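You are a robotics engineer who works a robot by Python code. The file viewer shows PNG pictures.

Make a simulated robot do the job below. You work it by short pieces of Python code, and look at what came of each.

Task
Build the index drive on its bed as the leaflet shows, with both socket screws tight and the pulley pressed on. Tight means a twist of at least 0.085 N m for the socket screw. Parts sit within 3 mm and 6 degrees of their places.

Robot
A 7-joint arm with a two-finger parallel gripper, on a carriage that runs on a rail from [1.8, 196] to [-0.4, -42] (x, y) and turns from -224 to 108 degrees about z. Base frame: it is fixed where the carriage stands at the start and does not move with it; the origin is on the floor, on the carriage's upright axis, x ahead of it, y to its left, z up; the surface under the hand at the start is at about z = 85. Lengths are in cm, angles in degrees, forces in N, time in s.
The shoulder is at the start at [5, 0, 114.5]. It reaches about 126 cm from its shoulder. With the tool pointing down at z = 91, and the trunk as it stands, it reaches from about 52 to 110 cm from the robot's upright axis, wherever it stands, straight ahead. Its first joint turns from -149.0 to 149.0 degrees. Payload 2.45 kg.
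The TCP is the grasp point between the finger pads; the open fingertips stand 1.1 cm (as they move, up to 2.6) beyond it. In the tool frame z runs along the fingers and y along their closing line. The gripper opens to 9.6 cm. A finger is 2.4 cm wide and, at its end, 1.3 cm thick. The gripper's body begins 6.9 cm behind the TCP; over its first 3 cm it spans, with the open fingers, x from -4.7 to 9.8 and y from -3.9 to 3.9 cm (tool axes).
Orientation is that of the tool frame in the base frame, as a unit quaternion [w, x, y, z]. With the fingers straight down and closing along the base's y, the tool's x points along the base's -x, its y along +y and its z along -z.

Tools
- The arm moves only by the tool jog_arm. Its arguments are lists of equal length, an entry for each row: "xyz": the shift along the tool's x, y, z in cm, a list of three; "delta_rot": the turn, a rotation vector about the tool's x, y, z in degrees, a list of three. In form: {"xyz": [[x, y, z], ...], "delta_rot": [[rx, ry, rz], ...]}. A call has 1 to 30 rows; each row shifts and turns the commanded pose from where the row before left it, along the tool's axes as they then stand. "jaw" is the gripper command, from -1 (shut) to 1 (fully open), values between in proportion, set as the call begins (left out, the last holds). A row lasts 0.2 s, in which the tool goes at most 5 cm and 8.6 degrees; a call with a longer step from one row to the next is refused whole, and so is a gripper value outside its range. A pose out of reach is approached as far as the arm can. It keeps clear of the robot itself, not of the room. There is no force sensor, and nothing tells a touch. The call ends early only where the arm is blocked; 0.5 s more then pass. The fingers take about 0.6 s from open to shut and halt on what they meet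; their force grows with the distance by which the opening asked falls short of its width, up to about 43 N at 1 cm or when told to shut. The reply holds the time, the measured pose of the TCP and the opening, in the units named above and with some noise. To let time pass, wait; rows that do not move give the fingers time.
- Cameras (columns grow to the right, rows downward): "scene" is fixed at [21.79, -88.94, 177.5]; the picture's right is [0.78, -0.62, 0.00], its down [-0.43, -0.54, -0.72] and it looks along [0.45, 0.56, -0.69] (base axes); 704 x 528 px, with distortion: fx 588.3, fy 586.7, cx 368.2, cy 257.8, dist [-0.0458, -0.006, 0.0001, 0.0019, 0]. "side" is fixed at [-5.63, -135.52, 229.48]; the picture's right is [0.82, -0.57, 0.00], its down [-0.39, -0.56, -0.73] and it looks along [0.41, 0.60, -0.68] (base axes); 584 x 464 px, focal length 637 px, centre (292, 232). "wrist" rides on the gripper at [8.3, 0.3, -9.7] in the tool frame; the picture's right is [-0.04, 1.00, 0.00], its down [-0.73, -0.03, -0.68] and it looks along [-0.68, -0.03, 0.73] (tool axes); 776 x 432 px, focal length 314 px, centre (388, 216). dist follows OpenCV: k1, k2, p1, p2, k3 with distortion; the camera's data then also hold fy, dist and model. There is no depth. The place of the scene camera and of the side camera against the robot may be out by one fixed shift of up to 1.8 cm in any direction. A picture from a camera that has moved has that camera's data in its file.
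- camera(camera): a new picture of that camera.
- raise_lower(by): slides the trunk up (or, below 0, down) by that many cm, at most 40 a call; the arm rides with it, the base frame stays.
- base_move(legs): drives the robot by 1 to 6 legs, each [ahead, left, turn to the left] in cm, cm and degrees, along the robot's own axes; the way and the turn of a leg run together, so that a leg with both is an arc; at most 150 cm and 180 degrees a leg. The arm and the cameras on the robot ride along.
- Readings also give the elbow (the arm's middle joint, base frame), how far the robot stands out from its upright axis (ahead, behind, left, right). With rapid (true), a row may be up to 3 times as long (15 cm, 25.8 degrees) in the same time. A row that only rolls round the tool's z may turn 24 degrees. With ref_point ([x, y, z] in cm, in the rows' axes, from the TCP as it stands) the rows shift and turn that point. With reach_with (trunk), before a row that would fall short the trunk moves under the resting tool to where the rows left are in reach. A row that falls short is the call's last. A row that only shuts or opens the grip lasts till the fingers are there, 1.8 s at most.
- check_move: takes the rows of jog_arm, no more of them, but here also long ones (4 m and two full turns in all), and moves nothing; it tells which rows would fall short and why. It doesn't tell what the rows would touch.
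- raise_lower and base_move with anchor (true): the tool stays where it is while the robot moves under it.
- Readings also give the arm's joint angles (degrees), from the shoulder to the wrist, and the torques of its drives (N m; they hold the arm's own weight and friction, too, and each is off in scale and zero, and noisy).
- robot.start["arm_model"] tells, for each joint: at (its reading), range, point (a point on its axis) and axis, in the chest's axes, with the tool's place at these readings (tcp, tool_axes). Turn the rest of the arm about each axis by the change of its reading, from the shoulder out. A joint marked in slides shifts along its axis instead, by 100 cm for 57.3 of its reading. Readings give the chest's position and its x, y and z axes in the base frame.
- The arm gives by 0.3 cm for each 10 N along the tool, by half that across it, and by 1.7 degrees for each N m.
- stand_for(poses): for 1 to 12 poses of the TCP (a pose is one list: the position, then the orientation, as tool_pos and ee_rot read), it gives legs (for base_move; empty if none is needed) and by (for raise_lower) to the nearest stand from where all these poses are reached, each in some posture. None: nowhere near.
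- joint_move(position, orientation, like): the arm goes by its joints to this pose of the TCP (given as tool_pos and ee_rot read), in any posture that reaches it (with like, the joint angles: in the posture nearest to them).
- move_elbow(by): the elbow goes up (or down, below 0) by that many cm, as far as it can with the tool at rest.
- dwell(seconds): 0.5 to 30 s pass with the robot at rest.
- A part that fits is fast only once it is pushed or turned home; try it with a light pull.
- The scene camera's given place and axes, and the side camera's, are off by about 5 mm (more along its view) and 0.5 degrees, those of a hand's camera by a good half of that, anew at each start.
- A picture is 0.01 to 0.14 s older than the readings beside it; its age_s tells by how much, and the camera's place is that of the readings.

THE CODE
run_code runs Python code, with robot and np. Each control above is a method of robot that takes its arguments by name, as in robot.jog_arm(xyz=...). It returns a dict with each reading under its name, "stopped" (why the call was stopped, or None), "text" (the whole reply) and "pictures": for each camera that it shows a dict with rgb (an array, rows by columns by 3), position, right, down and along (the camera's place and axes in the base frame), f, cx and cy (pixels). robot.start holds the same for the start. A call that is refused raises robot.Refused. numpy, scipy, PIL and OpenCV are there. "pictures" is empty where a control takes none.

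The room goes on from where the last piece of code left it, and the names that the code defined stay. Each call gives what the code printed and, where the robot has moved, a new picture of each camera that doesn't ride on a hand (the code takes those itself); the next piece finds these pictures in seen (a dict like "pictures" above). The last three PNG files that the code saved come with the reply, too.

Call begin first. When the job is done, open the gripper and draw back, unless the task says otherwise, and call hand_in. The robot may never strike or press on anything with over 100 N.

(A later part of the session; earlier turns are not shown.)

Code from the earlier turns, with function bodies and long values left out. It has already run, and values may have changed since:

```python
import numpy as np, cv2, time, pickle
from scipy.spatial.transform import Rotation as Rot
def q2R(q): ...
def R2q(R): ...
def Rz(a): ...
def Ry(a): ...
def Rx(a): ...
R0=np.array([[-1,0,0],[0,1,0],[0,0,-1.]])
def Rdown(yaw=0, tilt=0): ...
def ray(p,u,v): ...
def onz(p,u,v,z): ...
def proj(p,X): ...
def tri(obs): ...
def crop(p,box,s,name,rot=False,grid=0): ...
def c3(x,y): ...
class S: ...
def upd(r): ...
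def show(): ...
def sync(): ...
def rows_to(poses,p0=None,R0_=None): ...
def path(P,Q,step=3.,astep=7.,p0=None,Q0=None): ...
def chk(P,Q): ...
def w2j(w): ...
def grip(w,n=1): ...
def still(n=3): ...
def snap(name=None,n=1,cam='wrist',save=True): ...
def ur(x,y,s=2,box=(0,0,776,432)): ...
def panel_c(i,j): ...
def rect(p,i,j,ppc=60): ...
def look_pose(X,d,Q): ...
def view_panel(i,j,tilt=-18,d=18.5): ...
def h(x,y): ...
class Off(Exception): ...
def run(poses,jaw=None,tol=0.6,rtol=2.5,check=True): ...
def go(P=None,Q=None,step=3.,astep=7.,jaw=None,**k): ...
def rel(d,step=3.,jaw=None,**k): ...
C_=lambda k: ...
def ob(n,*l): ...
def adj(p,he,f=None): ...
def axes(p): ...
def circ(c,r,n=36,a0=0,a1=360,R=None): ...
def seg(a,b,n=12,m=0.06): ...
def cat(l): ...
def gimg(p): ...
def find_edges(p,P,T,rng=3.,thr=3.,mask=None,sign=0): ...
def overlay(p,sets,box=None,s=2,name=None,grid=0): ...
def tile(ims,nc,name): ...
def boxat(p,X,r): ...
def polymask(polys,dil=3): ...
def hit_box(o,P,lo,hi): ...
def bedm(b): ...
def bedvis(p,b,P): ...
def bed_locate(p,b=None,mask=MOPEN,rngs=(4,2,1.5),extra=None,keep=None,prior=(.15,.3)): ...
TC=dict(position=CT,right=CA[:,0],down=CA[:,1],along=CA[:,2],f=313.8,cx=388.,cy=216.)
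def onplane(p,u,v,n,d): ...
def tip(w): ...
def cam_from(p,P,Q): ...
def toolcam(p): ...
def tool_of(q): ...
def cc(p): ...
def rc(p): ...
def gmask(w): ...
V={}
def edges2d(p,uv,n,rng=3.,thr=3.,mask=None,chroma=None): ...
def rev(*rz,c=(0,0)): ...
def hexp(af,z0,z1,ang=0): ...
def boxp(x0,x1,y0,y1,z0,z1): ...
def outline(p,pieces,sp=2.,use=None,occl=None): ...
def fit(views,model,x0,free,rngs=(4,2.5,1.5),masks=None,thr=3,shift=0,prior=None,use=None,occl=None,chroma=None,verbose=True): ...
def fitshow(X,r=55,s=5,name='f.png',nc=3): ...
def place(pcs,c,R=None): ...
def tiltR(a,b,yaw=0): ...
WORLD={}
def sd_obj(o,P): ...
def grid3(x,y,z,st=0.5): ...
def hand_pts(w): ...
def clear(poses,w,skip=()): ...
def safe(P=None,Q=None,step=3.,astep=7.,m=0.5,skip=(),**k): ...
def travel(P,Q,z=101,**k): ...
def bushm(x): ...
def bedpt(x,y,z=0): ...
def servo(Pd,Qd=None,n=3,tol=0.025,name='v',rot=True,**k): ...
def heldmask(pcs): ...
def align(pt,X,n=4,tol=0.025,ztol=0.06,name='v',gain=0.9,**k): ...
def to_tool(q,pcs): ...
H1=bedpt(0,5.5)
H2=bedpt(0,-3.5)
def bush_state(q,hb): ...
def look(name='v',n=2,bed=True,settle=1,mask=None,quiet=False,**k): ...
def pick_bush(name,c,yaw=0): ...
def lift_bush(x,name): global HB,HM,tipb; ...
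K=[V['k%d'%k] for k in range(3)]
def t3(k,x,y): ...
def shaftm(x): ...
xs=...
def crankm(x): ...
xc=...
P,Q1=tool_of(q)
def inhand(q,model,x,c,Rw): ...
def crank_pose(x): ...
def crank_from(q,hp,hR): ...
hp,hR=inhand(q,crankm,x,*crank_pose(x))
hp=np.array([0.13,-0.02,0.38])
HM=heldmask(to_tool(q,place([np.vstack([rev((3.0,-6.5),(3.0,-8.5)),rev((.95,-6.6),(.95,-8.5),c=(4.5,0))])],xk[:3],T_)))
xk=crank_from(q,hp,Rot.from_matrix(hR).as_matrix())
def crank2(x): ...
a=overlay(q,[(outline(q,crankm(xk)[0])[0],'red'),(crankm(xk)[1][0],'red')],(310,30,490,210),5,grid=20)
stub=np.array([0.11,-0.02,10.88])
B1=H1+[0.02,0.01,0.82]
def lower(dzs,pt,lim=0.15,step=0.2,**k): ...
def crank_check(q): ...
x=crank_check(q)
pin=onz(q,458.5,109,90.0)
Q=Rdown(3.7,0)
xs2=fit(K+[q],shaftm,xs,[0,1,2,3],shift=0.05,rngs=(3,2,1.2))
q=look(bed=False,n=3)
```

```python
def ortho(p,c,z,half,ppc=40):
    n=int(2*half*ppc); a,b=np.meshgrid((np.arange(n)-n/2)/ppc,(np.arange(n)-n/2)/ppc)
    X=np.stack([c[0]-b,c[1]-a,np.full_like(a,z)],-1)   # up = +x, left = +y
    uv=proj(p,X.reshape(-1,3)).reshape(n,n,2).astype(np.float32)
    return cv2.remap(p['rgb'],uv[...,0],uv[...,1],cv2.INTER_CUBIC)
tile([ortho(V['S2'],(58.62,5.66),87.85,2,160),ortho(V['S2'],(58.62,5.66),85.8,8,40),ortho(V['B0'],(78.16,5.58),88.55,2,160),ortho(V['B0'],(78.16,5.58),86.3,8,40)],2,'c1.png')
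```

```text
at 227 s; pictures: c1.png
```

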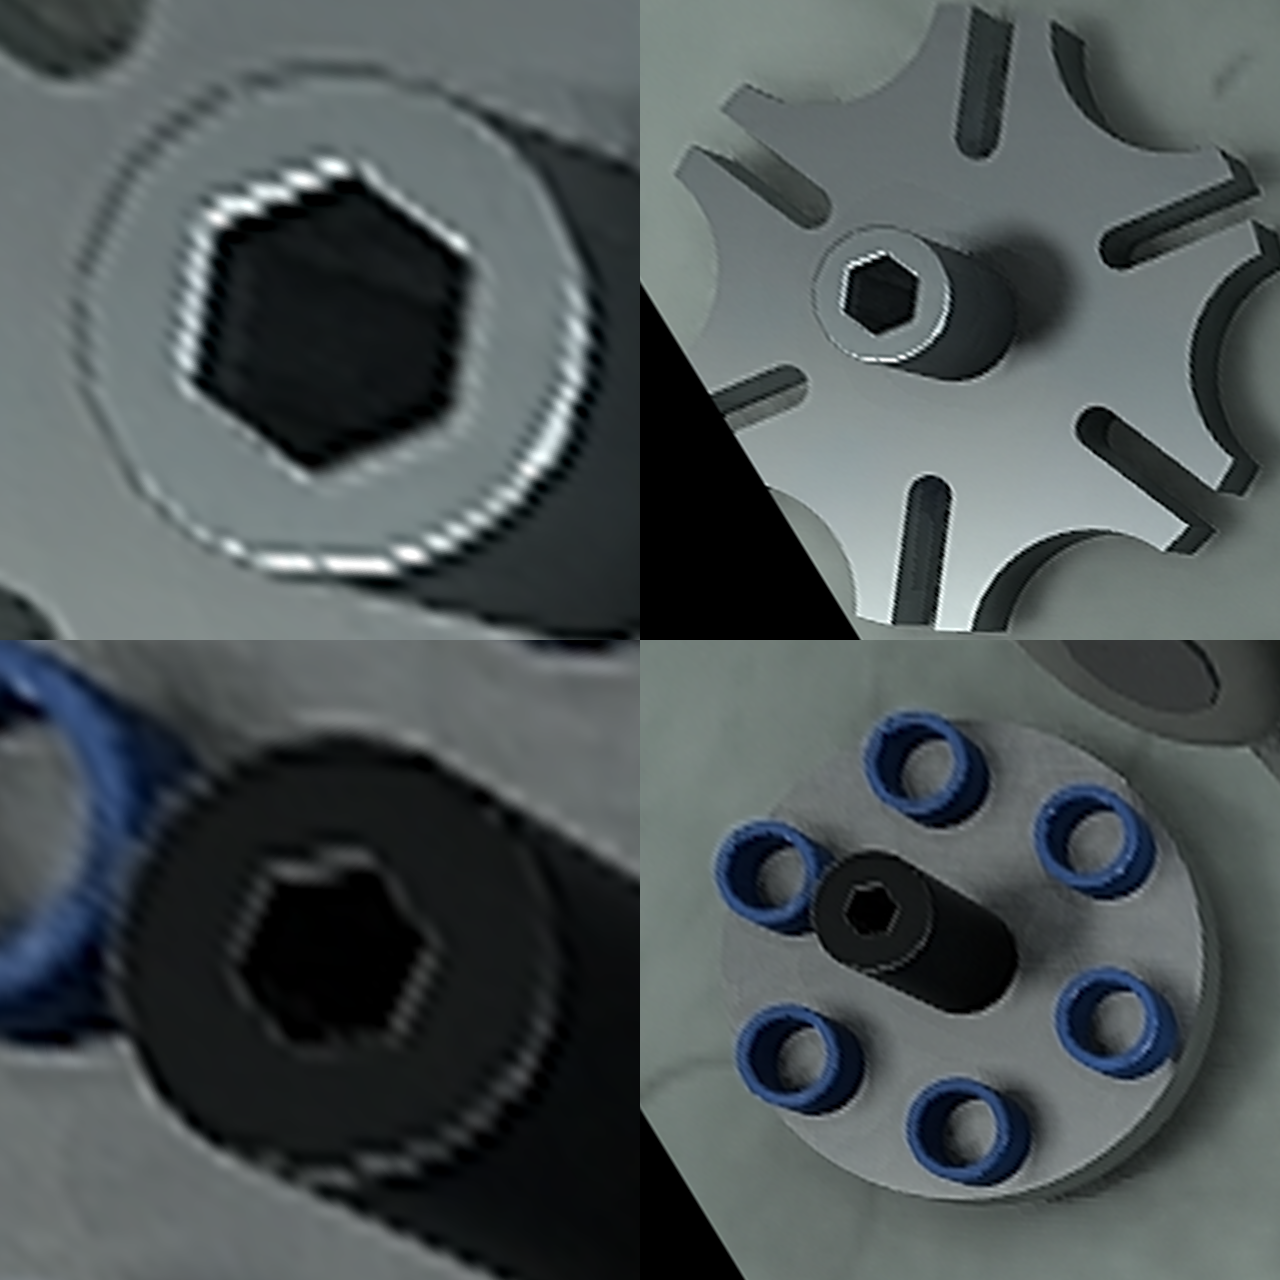

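```python
Q=Rdown(3.9,0)
print(safe([xs2[0]+.03,xs2[1]-.04,95.98],Q,step=1,skip=['shaft'])); q=look(bed=False,n=3)
x=fit([q],shaftm,xs2,[0,1,2,3],rngs=(3,2,1.2)); P,Q1=tool_of(q); print(P,'in hand',Q1.T@(x[:3]-P))
fitshow(x[:3]-[0,0,4],r=90,s=5,name='c2.png')
```

```text
[('block', 5.4), ('stand', 6.09), ('table', 8.39), ('leaflet', 9.0)]
fit [ 72.108 -67.613  94.96    7.493   0.971  -2.1    -4.794   1.568  -7.355   1.174  -8.315 -10.253   0.      0.      0.59 ] sd [0.029 0.003 0.036 0.805] med 0.22 n 99 
[ 71.894 -67.597  95.937] in hand [-0.21  -0.031  0.978]
at 229 s; pictures: scene, side, c2.png
```

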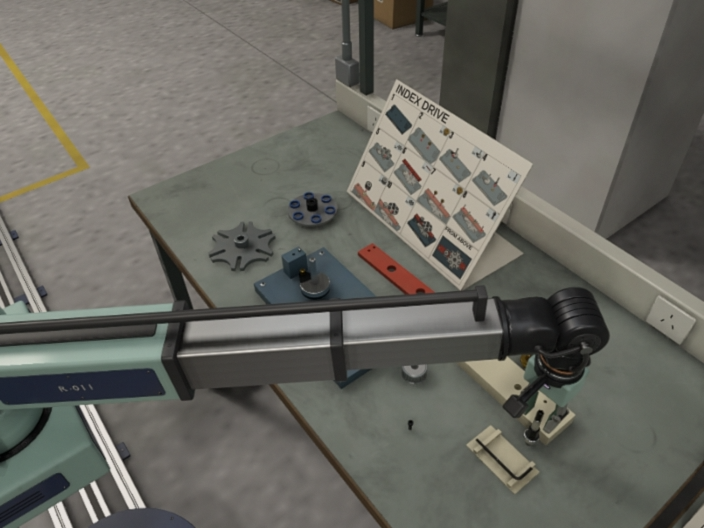

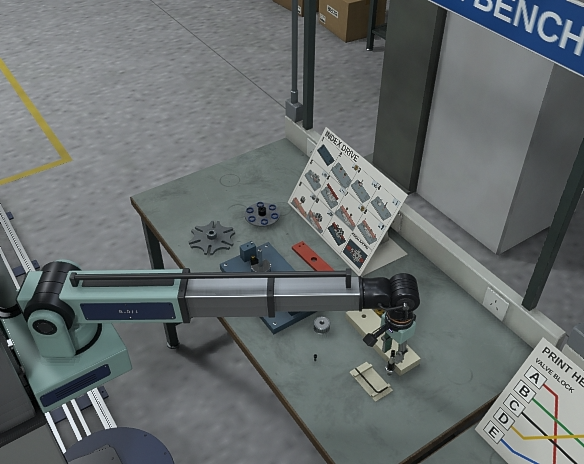

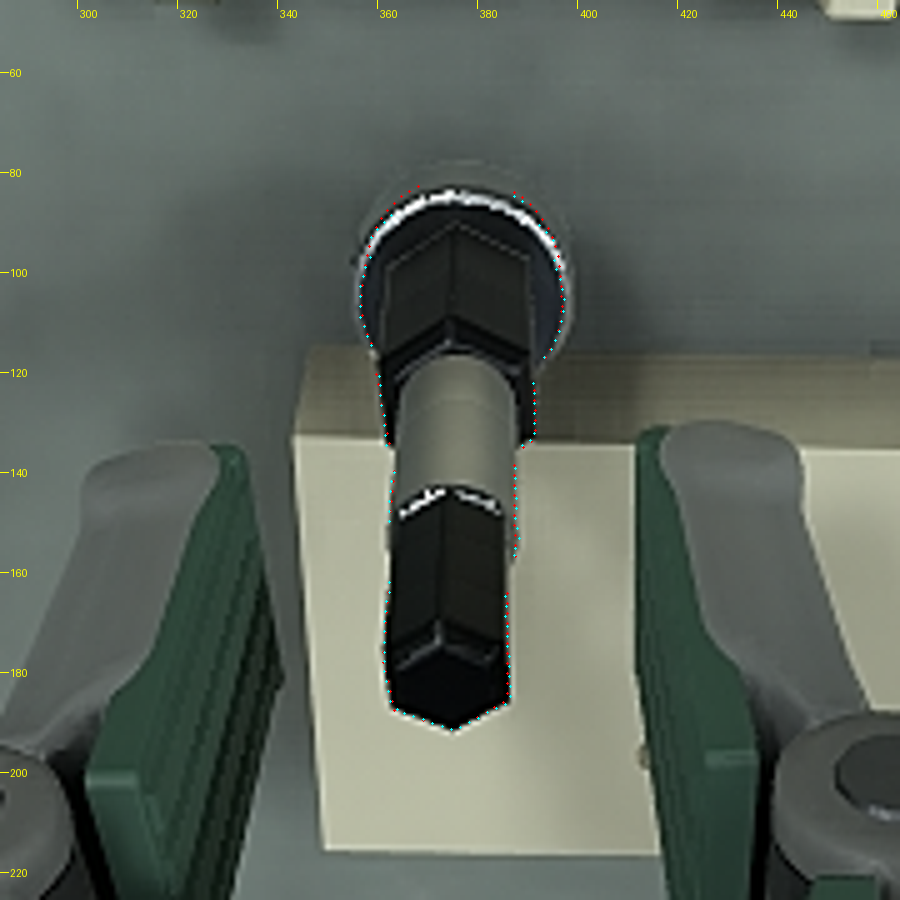

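```python
x=fit([q],shaftm,xs2,[0,1,3],rngs=(3,2,1.2),use=[0,2]); P,Q1=tool_of(q); print(P,'in hand',Q1.T@(x[:3]-P))
for uv,z in [((372.6,173.5),95.2),((375,191.5),95.1),((374.5,112),95.2-4.9),((375.7,90.3),95.2-7.35)]:
    d=onz(q,*uv,z)-x[:3]; print(d,np.degrees(np.arctan2(d[1],d[0])))
crop(q,(345,70,405,200),8,'c1.png',grid=10)
```

```text
fit [ 71.913 -67.601  95.205   4.181   0.971  -2.1    -4.794   1.568  -7.355   1.174  -8.315 -10.253   0.      0.      0.59 ] sd [0.005 0.003 0.514] med 0.12 n 52 
[ 71.894 -67.597  95.937] in hand [-0.017 -0.007  0.732]
[-0.505 -0.036 -0.005] -175.91284482374724
[ 0.471  0.046 -0.105] 5.612169305332534
[-0.767 -0.075 -4.905] -174.410924884793
[-0.898 -0.065 -7.355] -175.84176494926066
at 229 s; pictures: c1.png
```

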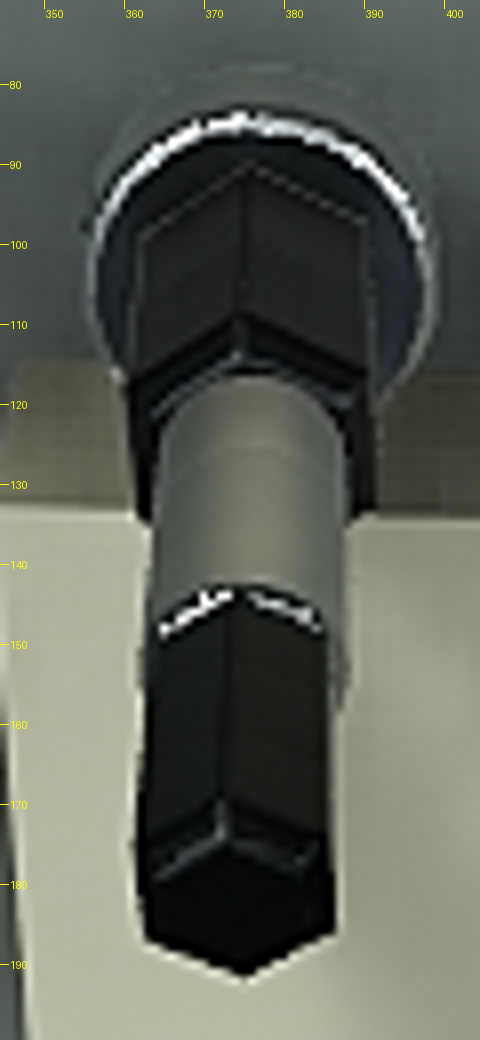

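```python
qa=q; hp=Q1.T@(x[:3]-P); stub=Q1.T@(x[:3]-[0,0,10.22]-P); HM=heldmask(to_tool(q,shaftm(x)[0]))
grip(1.8); grip(1.3); grip(0); print('w',S.w)
rel([0,0,1],step=.3); rel([0,0,4],step=1); qb=look(bed=False); print('w',S.w)
WORLD.pop('shaft',None)
rel([0,0,7],step=2); Q=Rdown(-0.53,0); B2=H2+[0,0.01,.82]
safe([B2[0],B2[1],108]-(Q@stub)*[1,1,0],Q,step=3); safe(B2+[0,0,2.5]-Q@stub,step=2); print(safe(B2+[0,0,.5]-Q@stub,step=1)); q=look(mask=HM)
print(stub)
tile([overlay(v,[(proj(TC,circ(hp+[0,0,7.355],1.17,40)[0]),'red')],(335,50,420,200),6,grid=10) for v in (qa,qb,q)],3,'c1.png')
```

```text
w 0.99
w 0.99
[('crankshaft', 6.42), ('crank', 7.01), ('postR', 7.41), ('bush2', 8.9)]
v n 129 med 0.08 tool [ 62.622 -27.062  99.628] -cmd [-0.014 -0.024 -0.014] rot [ 0.19 -0.21 -0.12] sd 0.017 fix [-0.01 -0.01  0.01]
[ 0.017 -0.037 10.952]
at 242 s; pictures: scene, side, c1.png
```

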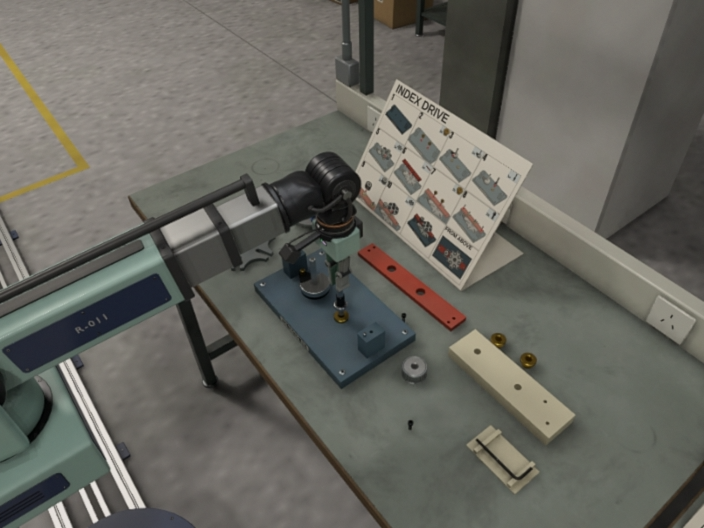

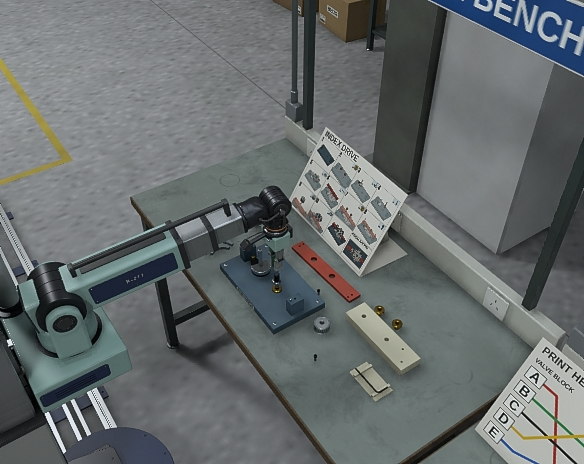

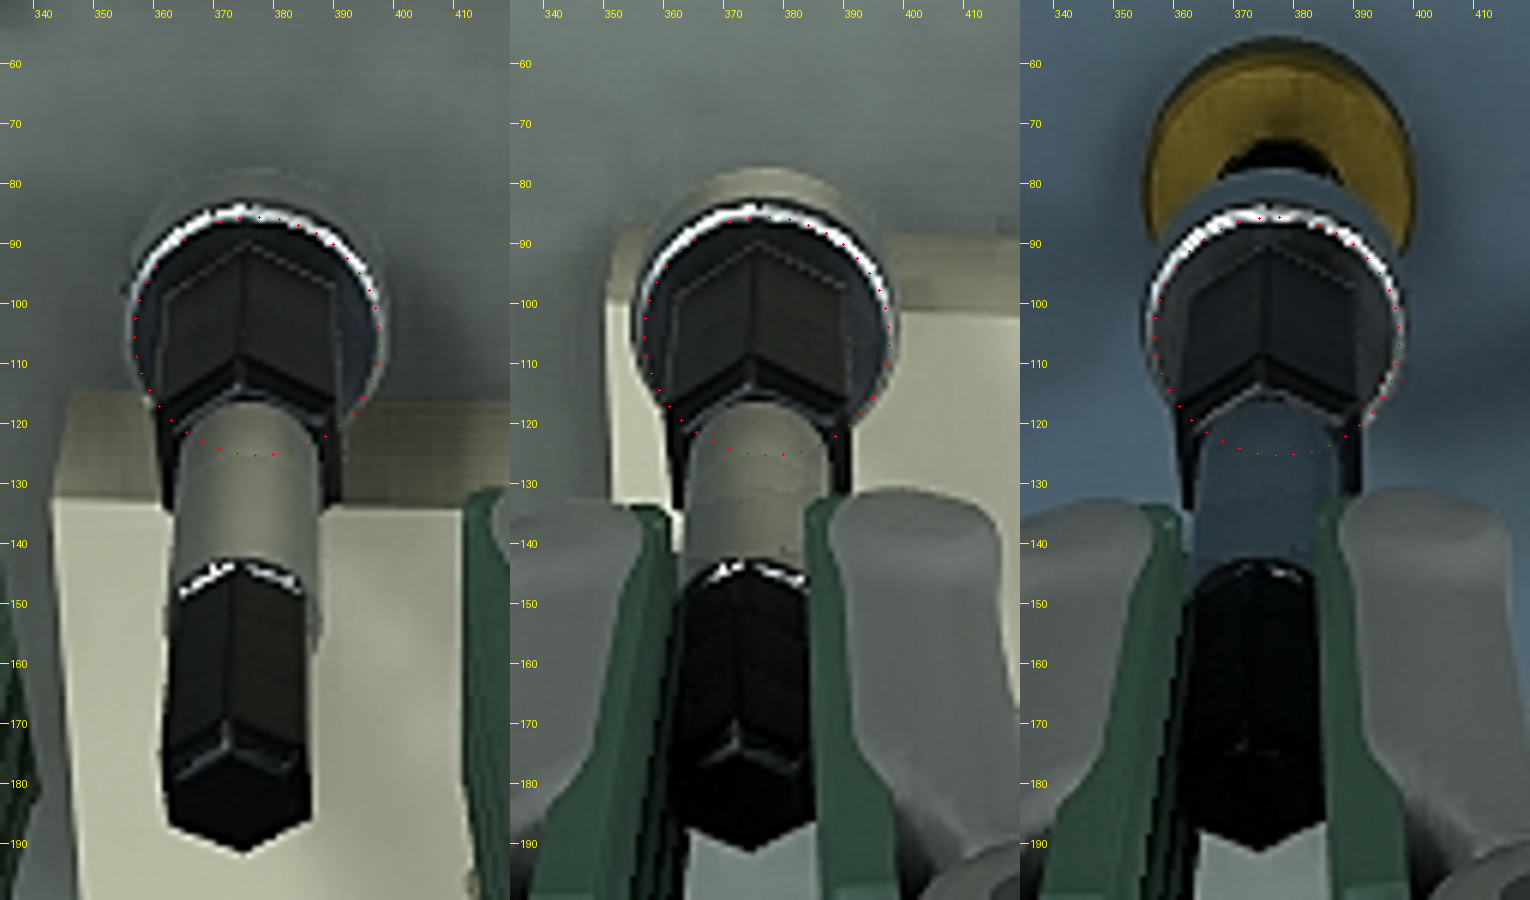

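```python
stub=np.array([0.03,-0.03,10.95])
q=align(stub,B2+[0,0,.45],mask=HM,tol=0.035)
q=lower([.55,.3,.5,.5,.3,.2,.2,.2,.2],stub,mask=HM)
crop(q,(250,20,530,230),4,'c1.png',grid=20)
```

```text
v n 129 med 0.07 tool [ 62.622 -27.066  99.635] -cmd [-0.013 -0.028 -0.007] rot [ 0.2  -0.2  -0.11] sd 0.017 fix [-0.01 -0.01  0.01]
   miss [-0.012 -0.016 -0.045]
pt [ 62.636 -27.059  88.144] lag [-0.009 -0.029  0.002] rot [ 0.2  -0.21 -0.12] n 130 tq [-2.2 20.3  3.6  2.1 -0.2  0.4]
pt [ 62.647 -27.061  87.799] lag [ 0.004 -0.031 -0.043] rot [ 0.2  -0.2  -0.11] n 128 tq [-1.6 20.9  3.   1.9 -0.2  0.4]
pt [ 62.675 -27.064  87.229] lag [ 0.028 -0.034 -0.113] rot [ 0.2  -0.22 -0.11] n 129 tq [-1.1 21.4  2.9  1.8 -0.2  0.4]
pt [ 62.617 -27.031  86.762] lag [-0.039  0.02  -0.081] rot [ 0.09 -0.27 -0.12] n 131 tq [-2.1 21.2  2.4  1.3 -0.1  0.2]
pt [ 62.612 -27.024  86.476] lag [-0.032  0.013 -0.066] rot [ 0.16 -0.2  -0.12] n 131 tq [-1.6 21.4  2.6  1.2 -0.2  0.3]
pt [ 62.616 -27.025  86.215] lag [-0.023  0.009 -0.127] rot [ 0.18 -0.18 -0.12] n 129 tq [-1.5 21.5  2.2  1.6 -0.1  0.3]
pt [ 62.623 -27.028  86.196] lag [-0.031  0.011  0.054] rot [ 0.15 -0.26 -0.12] n 129 tq [-1.  19.8  1.8  1.  -0.2  0.4]
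pt [ 62.624 -27.029  86.195] lag [-0.04   0.013  0.253] rot [ 0.14 -0.31 -0.11] n 129 tq [-1.4 15.6  1.1  0.4 -0.1  0.3]
at 252 s; pictures: scene, side, c1.png
```

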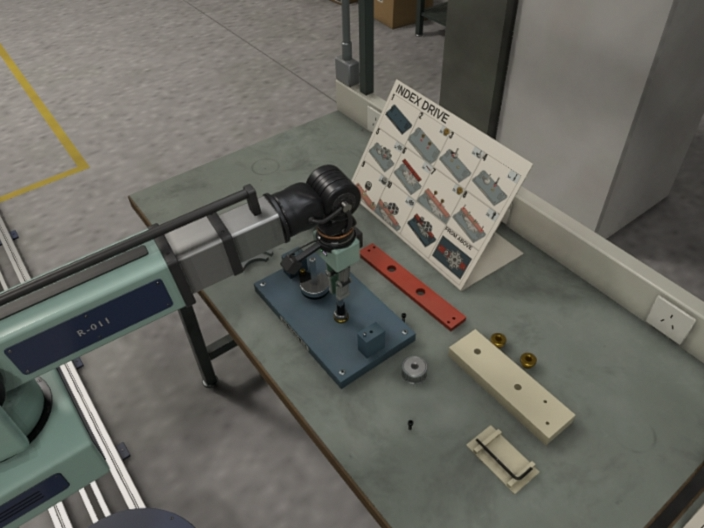

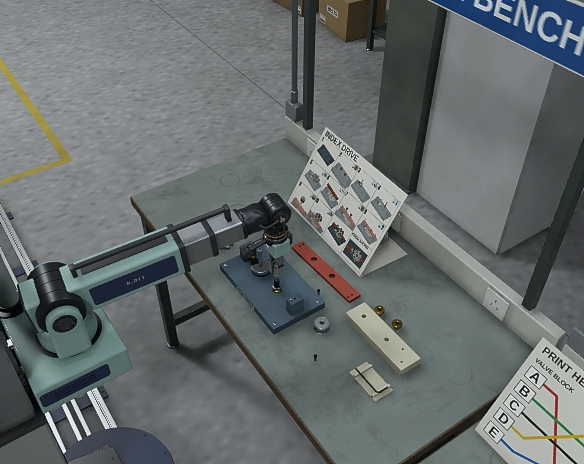

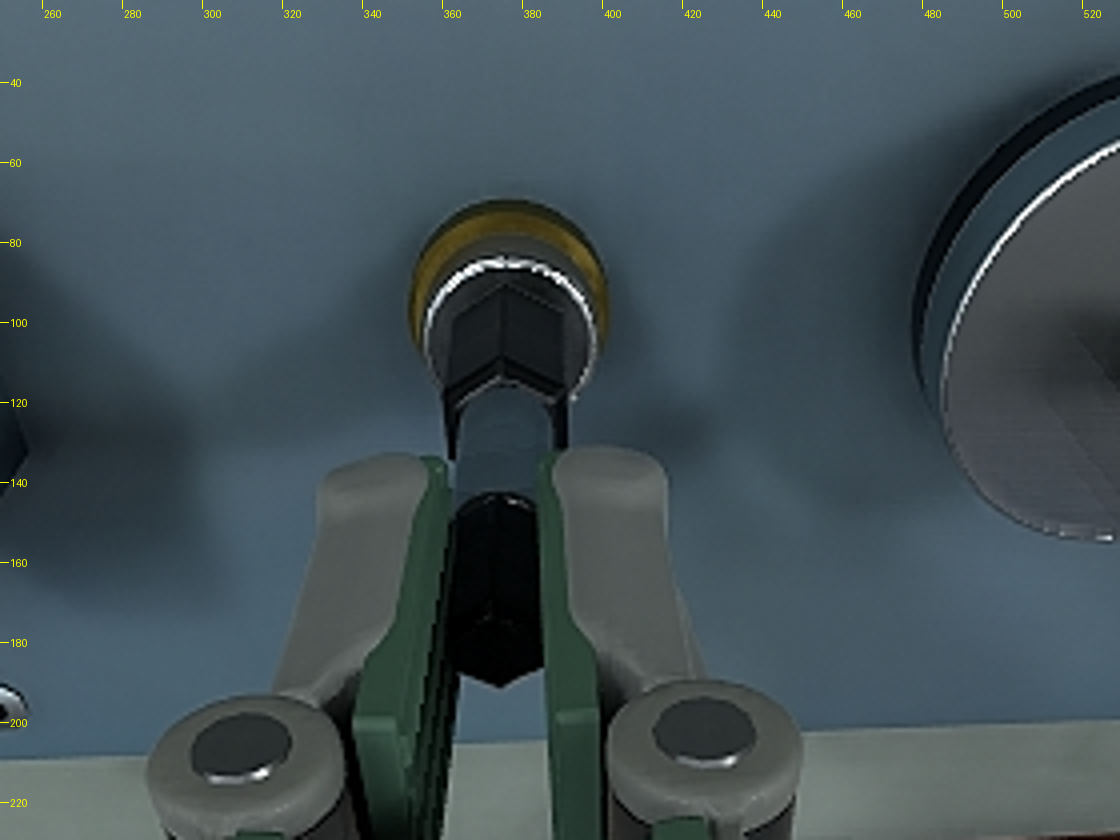

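```python
rel([0,0,.2],step=.2); grip(3.2); q=look(mask=HM)
xsb=xs.copy(); xsb[:4]=[H2[0],H2[1],96.42,-0.5]; xsb=fit([q],shaftm,xsb,[0,1,3],use=[0,2],rngs=(3,2,1.2))
rel([0,0,1],step=.5); rel([0,0,5],step=2)
WORLD['shaft']=('cyl',H2[:2],1.2,88,96.5)
grip(9.6)
cw=np.array([58.62,5.66,86])
for k,(yaw,tilt,d) in enumerate([(0,10,24),(-90,10,24)]):
    Q=Rdown(yaw,tilt); P=look_pose(cw,d,Q)+Rz(yaw)@[3,0,0]; print(P,travel(P,Q,z=103,m=1.5)); look('w%d'%k,n=3,bed=(k==1))
def wheelm(x):
    cx,cy,z0,ang,t,hs,ri,Rt,Rc,rh,zh,af,a,b=x; T=tiltR(a,b,ang); c=np.array([cx,cy,z0]); l=[]
    for k in range(6):
        R=Rz(60*k); m=[seg((ri,hs,t),(Rt-.1,hs,t),8),seg((ri,-hs,t),(Rt-.1,-hs,t),8),circ((ri,0,t),hs,6,90,270)]
        m+=[circ((9*np.cos(np.pi/6),4.5,t),Rc,16,210-52,210+52)]
        m+=[circ((0,0,t),Rt,2,5.2,7.8),circ((0,0,t),Rt,2,-7.8,-5.2)]
        r=af/np.sqrt(3); m+=[seg((r,0,zh),(r/2,af/2,zh),3,.25)]
        P,D=cat(m); l.append((P@R.T,D@R.T))
    l.append(circ((0,0,zh),rh,30))
    P,D=cat(l); return None,(P@T.T+c,D@T.T)
xw=fit([V['w0'],V['w1']],wheelm,[58.62,5.66,85,-7,.8,.55,4.5,7.8,3.08,1.57,2.85,1.75,0,0],[0,1,3,4,5,6,7,8,9,10,11],shift=.05,rngs=(6,4,2,1.5))
fitshow(cw,r=150,s=3,name='c1.png')
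```

```text
v n 128 med 0.09 tool [ 62.605 -27.02   97.051] -cmd [-0.03   0.018 -0.041] rot [ 0.13 -0.25 -0.11] sd 0.017 fix [-0.02  0.05  0.04]
fit [ 62.607 -27.032  96.42    0.154   0.971  -2.1    -4.794   1.568  -7.355   1.174  -8.315 -10.253   0.      0.      0.59 ] sd [0.005 0.003 0.495] med 0.12 n 53 
[55.154  5.919 95.149] [('wheelhub', 6.88), ('wheel', 7.85), ('table', 8.85), ('leaflet', 9.0)]
[58.879  9.126 95.149] [('wheelhub', 6.87), ('wheel', 7.85), ('table', 8.85), ('leaflet', 9.0)]
w1 n 27 med 0.17 tool [58.949  9.058 95.132] -cmd [ 0.071 -0.068 -0.017] rot [-0.11  0.16 -0.21] sd 0.146 fix [ 0.05 -0.02  0.  ]
fit [58.691  5.676 85.    -7.524  0.978  0.545  4.512  7.795  3.059  1.554  2.709  1.681  0.     0.   ] sd [0.039 0.046 0.012 0.055 0.002 0.008 0.012 0.007 0.005 0.055 0.01 ] med 0.09 n 633 [[-0.04, 0.06, 0.07], [0.04, -0.06, -0.07]]
at 267 s; pictures: scene, side, c1.png
```

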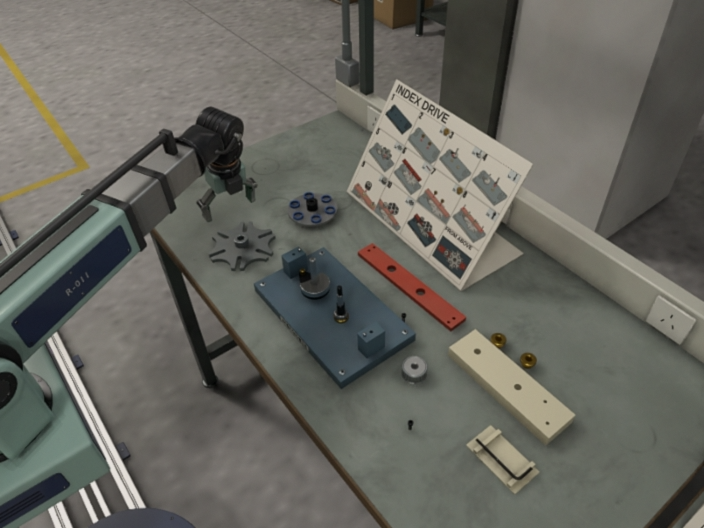

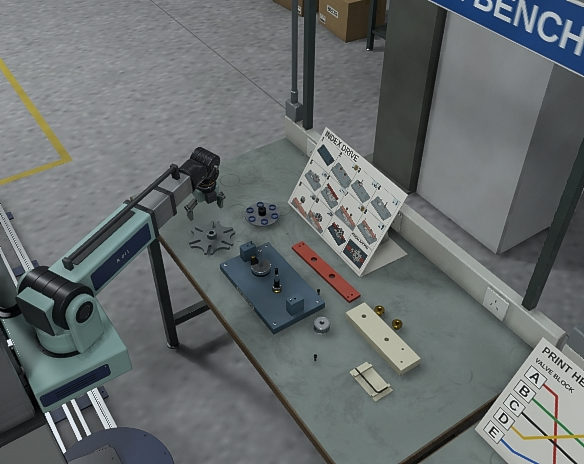

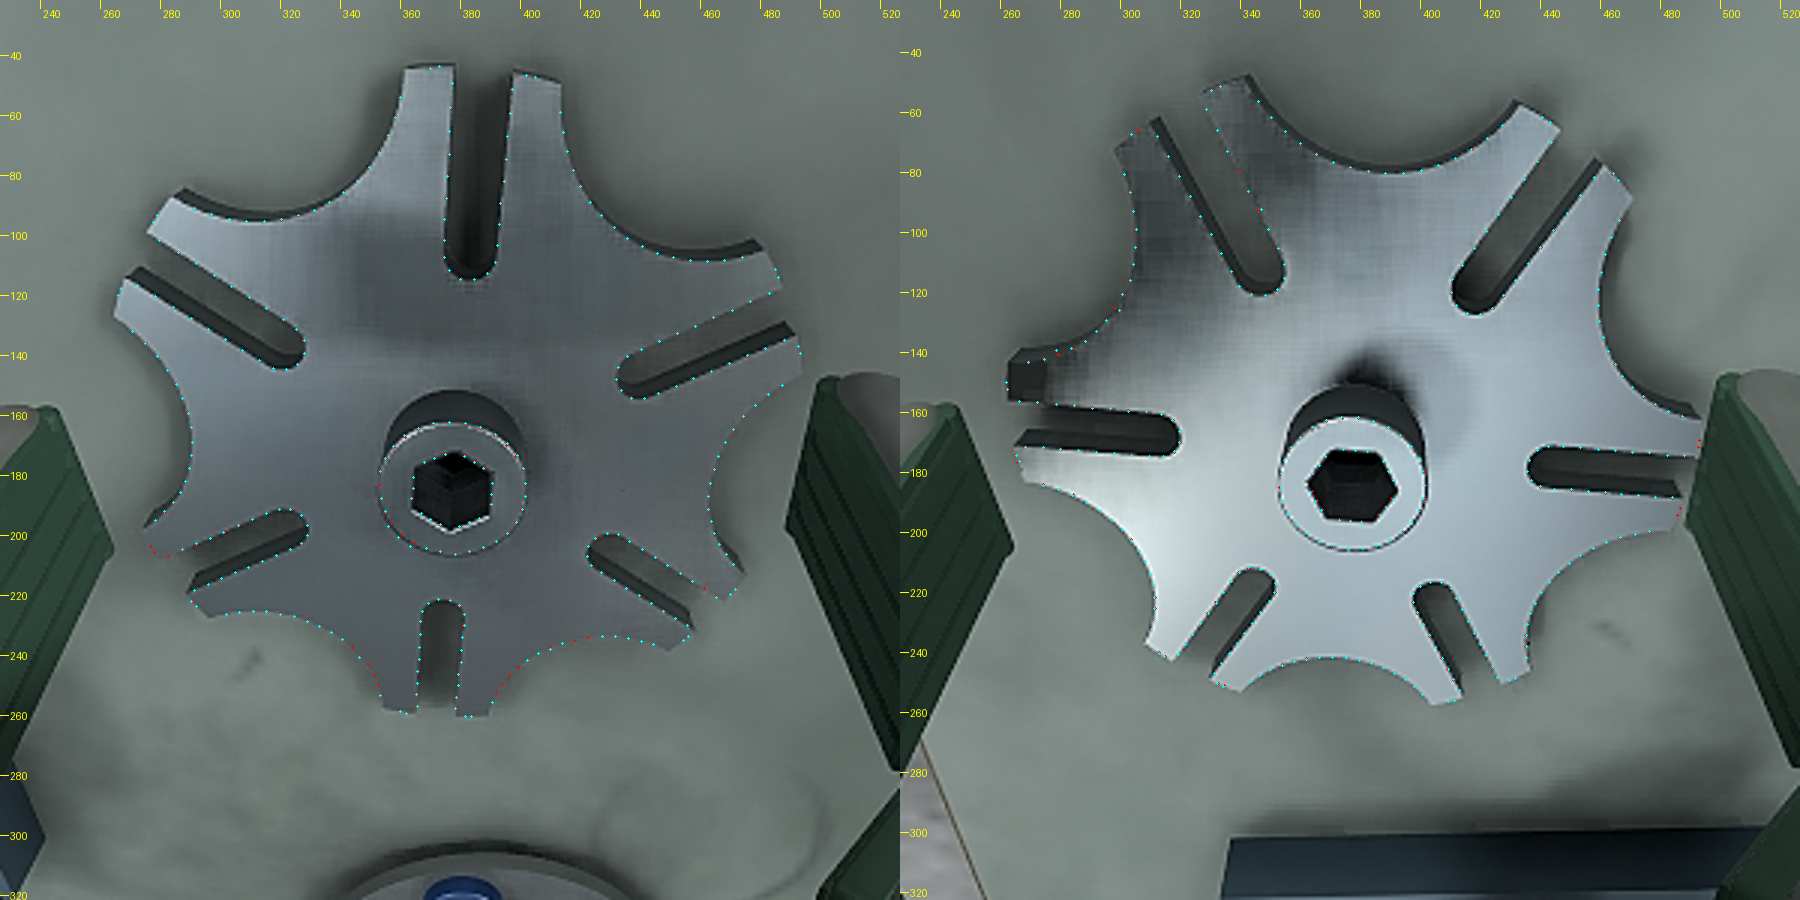

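```python
def pose_of(x,ia,ib,iy=3): return x[:3],tiltR(x[ia],x[ib],x[iy])
def from_hand(q,hp,hR,x0,ia,ib,iy=3):
    P,Q=tool_of(q); x=np.array(x0,float); x[:3]=P+Q@hp; Rw=Q@hR; rv=np.degrees(np.cross([0,0,1],Rw[:,2])); x[ia],x[ib]=rv[:2]
    Y=tiltR(*rv[:2]).T@Rw; x[iy]=np.degrees(np.arctan2(Y[1,0],Y[0,0])); return x
def to_hand(q,x,ia,ib,iy=3):
    P,Q=tool_of(q); c,R=pose_of(x,ia,ib,iy); return Q.T@(c-P),Q.T@R
grip(4.6); Q=Rdown(-7,0)
safe([xw[0],xw[1],96],Q); print(safe([xw[0],xw[1],88.9],Q,step=1.5,skip=['wheelhub'],m=.2)); q=look(bed=False,n=3)
x=fit([q],wheelm,xw,[0,1,2,3,12,13],rngs=(4,2,1.2)); hp,hR=to_hand(q,x,12,13); print(hp)
x=fit([q],wheelm,x,[4,9,10,11],rngs=(4,2,1.2)); fitshow(cw,r=0,s=2,name='c1.png')
```

```text
[('wheel', 0.42), ('table', 1.42), ('leaflet', 9.0), ('bed', 9.22)]
fit [58.685  5.625 84.936 -7.616  0.978  0.545  4.512  7.795  3.059  1.554  2.709  1.681 -0.056 -0.055] sd [0.002 0.002 0.004 0.02  0.05  0.04 ] med 0.11 n 185 
[ 0.172 -0.043  3.727]
fit [58.685  5.625 84.936 -7.616  0.978  0.545  4.512  7.795  3.059  1.596  2.75   1.659 -0.056 -0.055] sd [0.002 0.004 0.006 0.008] med 0.10 n 190
at 273 s; pictures: scene, side, c1.png
```

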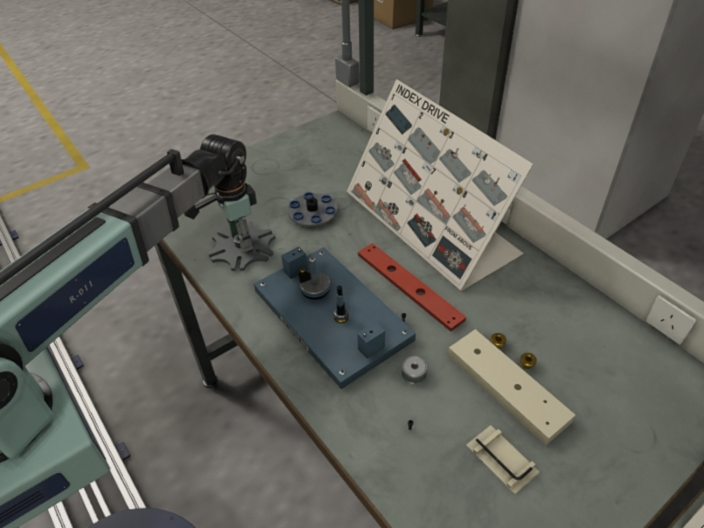

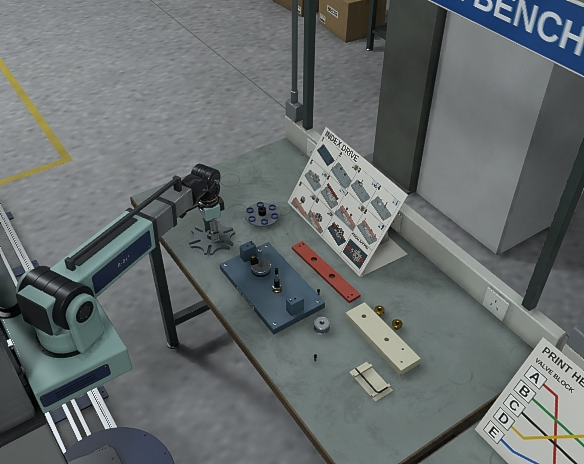

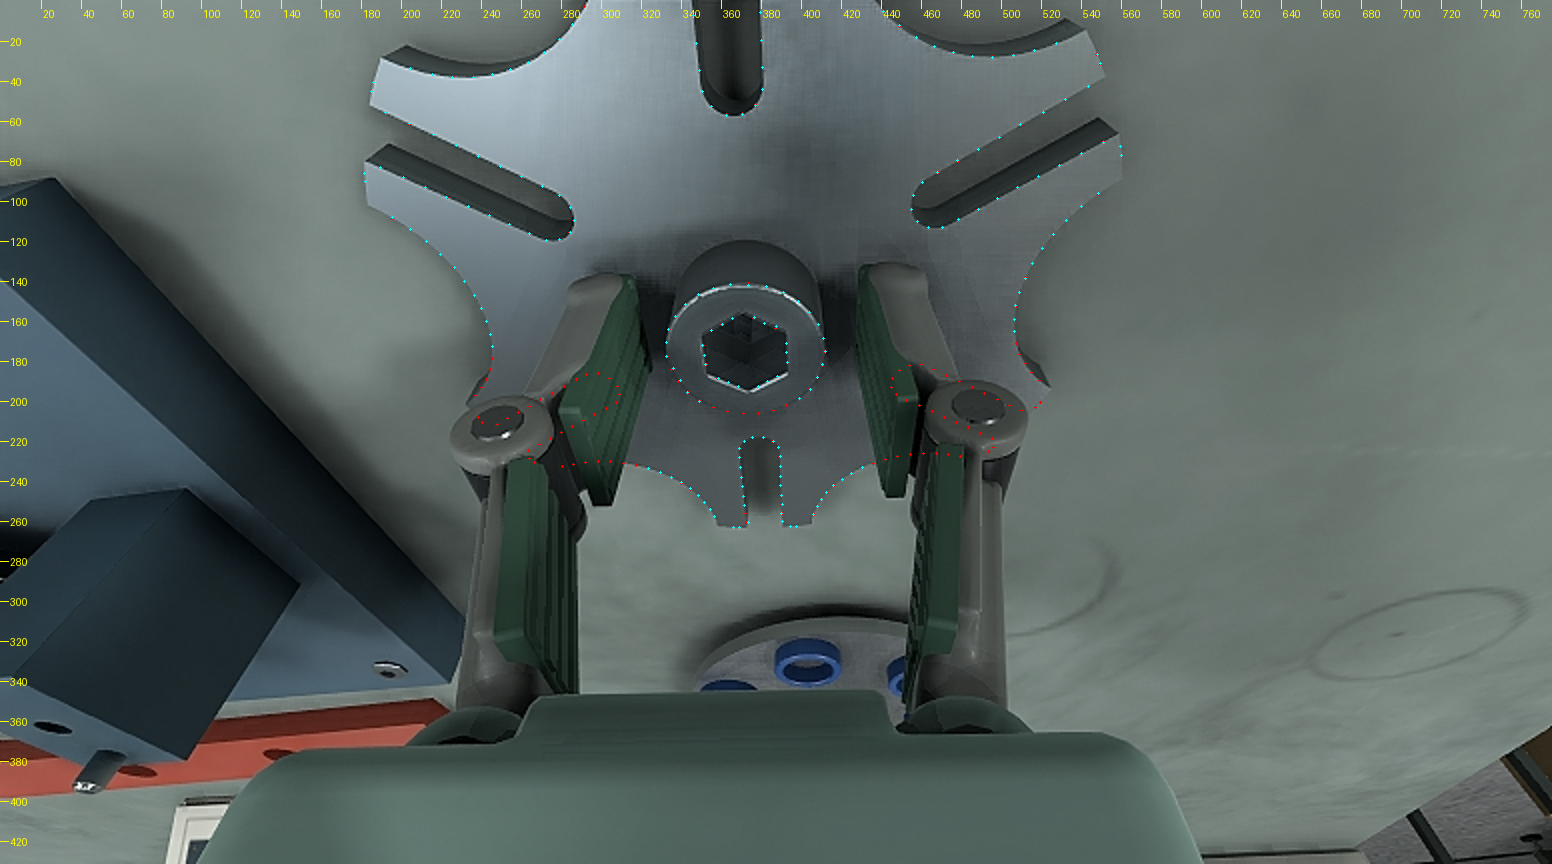

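```python
show(); xw=x.copy()
go(S.cp+S.cR@[0.14,-0.03,-0.12]); q=look(bed=False)
x=fit([q],wheelm,xw,[0,1,2,3,12,13],rngs=(6,3,1.2)); hp,hR=to_hand(q,x,12,13); print(hp)
grip(3.7); grip(0); q=look(bed=False); print('w',S.w)
x=fit([q],wheelm,from_hand(q,hp,hR,xw,12,13),[0,1,2,3,12,13],rngs=(4,2,1.2)); hp,hR=to_hand(q,x,12,13); print(hp)
rel([0,0,1],step=.4); rel([0,0,4],step=1.5); q=look(bed=False)
x=fit([q],wheelm,from_hand(q,hp,hR,xw,12,13),[0,1,2,3,12,13],rngs=(4,2,1.2)); hp,hR=to_hand(q,x,12,13); print(hp,Rot.from_matrix(R0@hR).as_rotvec(degrees=True))
fitshow(cw,r=0,s=2,name='c1.png')
```

```text
t 273.0 p [58.94  5.63 88.67] cmd [58.691  5.676 88.9  ] err [ 0.249 -0.046 -0.23 ] rerr [-0.236 -0.1   -0.224] w 4.63 
   q [-25.6  86.    4.    4.   -0.2 -86.1  32.8] tq [-1.26 21.54 -3.42 -2.84 -0.1   0.34  0.02] stop None
fit [58.671  5.733 84.975 -7.583  0.978  0.545  4.512  7.795  3.059  1.596  2.75   1.659 -0.06  -0.099] sd [0.002 0.002 0.004 0.021 0.046 0.042] med 0.11 n 197 
[ 0.046 -0.035  3.933]
w 2.93
fit [58.671  5.737 84.976 -7.548  0.978  0.545  4.512  7.795  3.059  1.596  2.75   1.659 -0.018 -0.086] sd [0.002 0.002 0.004 0.02  0.048 0.051] med 0.11 n 188 
[ 0.048 -0.012  3.946]
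fit [58.721  5.69  89.876 -7.516  0.978  0.545  4.512  7.795  3.059  1.596  2.75   1.659 -0.008  0.052] sd [0.002 0.002 0.004 0.023 0.056 0.05 ] med 0.10 n 172 
[ 0.048 -0.01   3.946] [ 0.18   0.067 -0.256]
at 279 s; pictures: scene, side, c1.png
```

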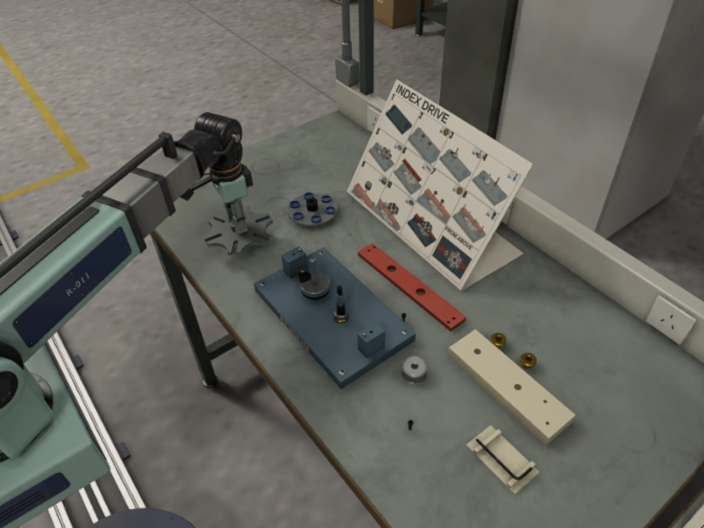

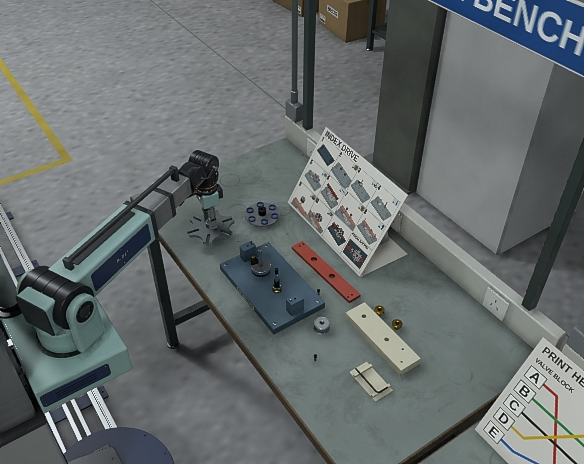

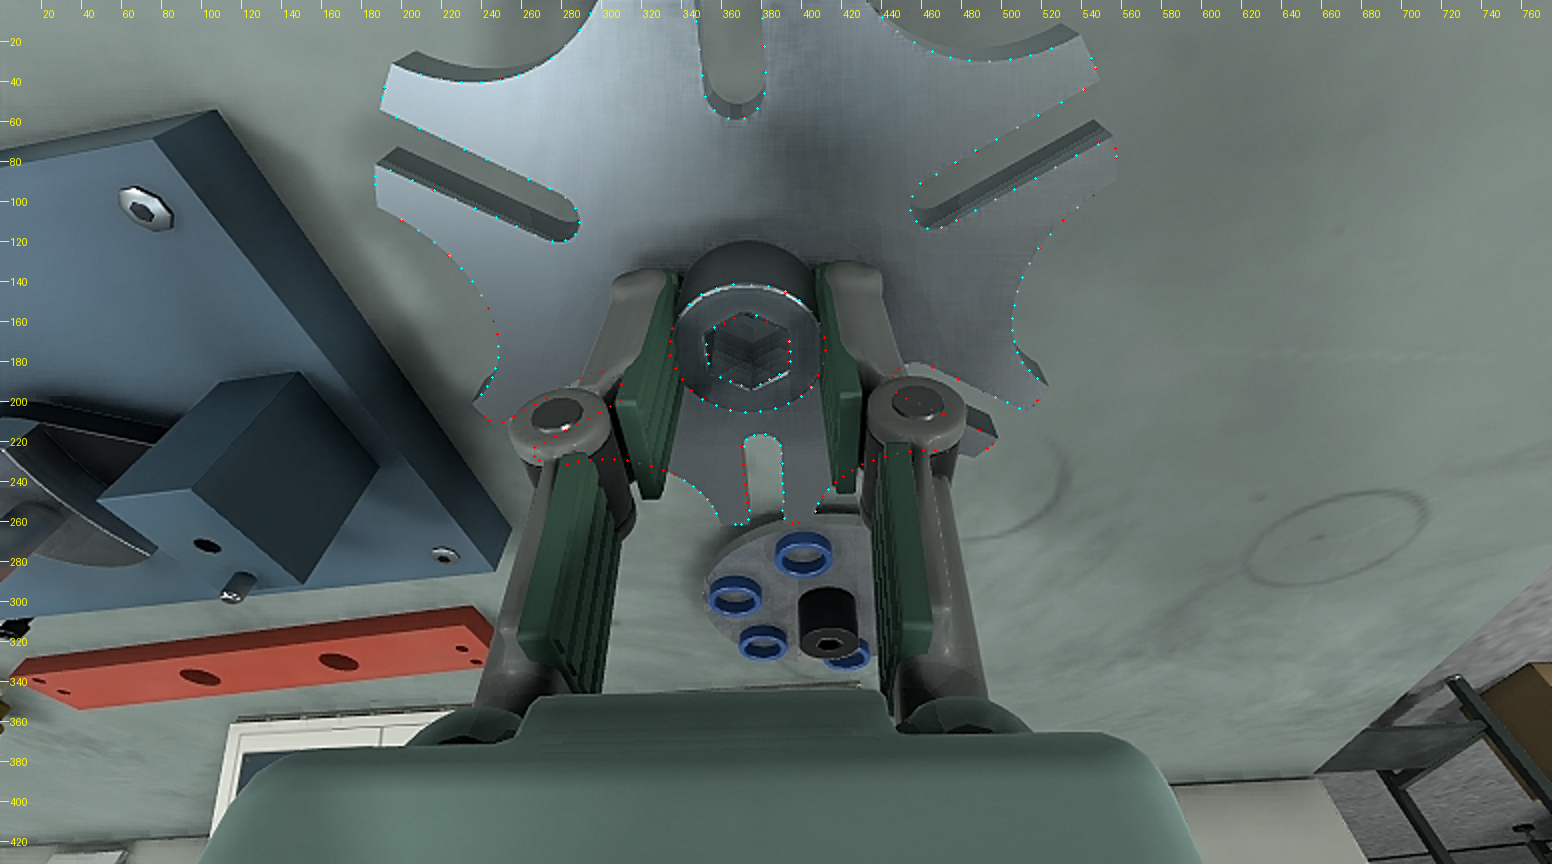

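```python
for k in ('wheel','wheelhub'): WORLD.pop(k,None)
xx=from_hand(q,hp,hR,xw,12,13)
HM=heldmask(to_tool(q,place([rev((7.9,0),(7.9,1)),rev((1.6,0),(1.6,2.8))],xx[:3])))
rel([0,0,9.5],step=2.5); Q=Rdown(-0.3,0); SH=np.array([62.612,-27.04,96.42])
safe([SH[0],SH[1],103.5]-(Q@hp)*[1,1,0],Q,step=3); safe(SH+[0,0,1.0]-Q@hp,step=1.5)
q=look(mask=HM)
def wheel_state(q):
    x=fit([q],wheelm,from_hand(q,hp,hR,xw,12,13),[0,1,2,3,12,13],rngs=(3,2,1.2),verbose=False); a,b=to_hand(q,x,12,13)
    print('   wheel',x[:4],'tilt',x[12:],'in hand',a,Rot.from_matrix(R0@b).as_rotvec(degrees=True).round(2)); return x
x=wheel_state(q)
overlay(q,[(q['E'],'yellow')],name='c1.png')
```

```text
v n 65 med 0.08 tool [ 62.68  -27.    101.166] -cmd [ 0.02  0.03 -0.2 ] rot [ 0.26 -0.08 -0.35] sd 0.037 fix [-0.05 -0.05 -0.  ]
   wheel [ 62.64  -26.992  97.22   -0.875] tilt [ 0.478 -0.013] in hand [ 0.046 -0.011  3.946] [ 0.21  0.07 -0.22]
at 285 s; pictures: scene, side, c1.png
```

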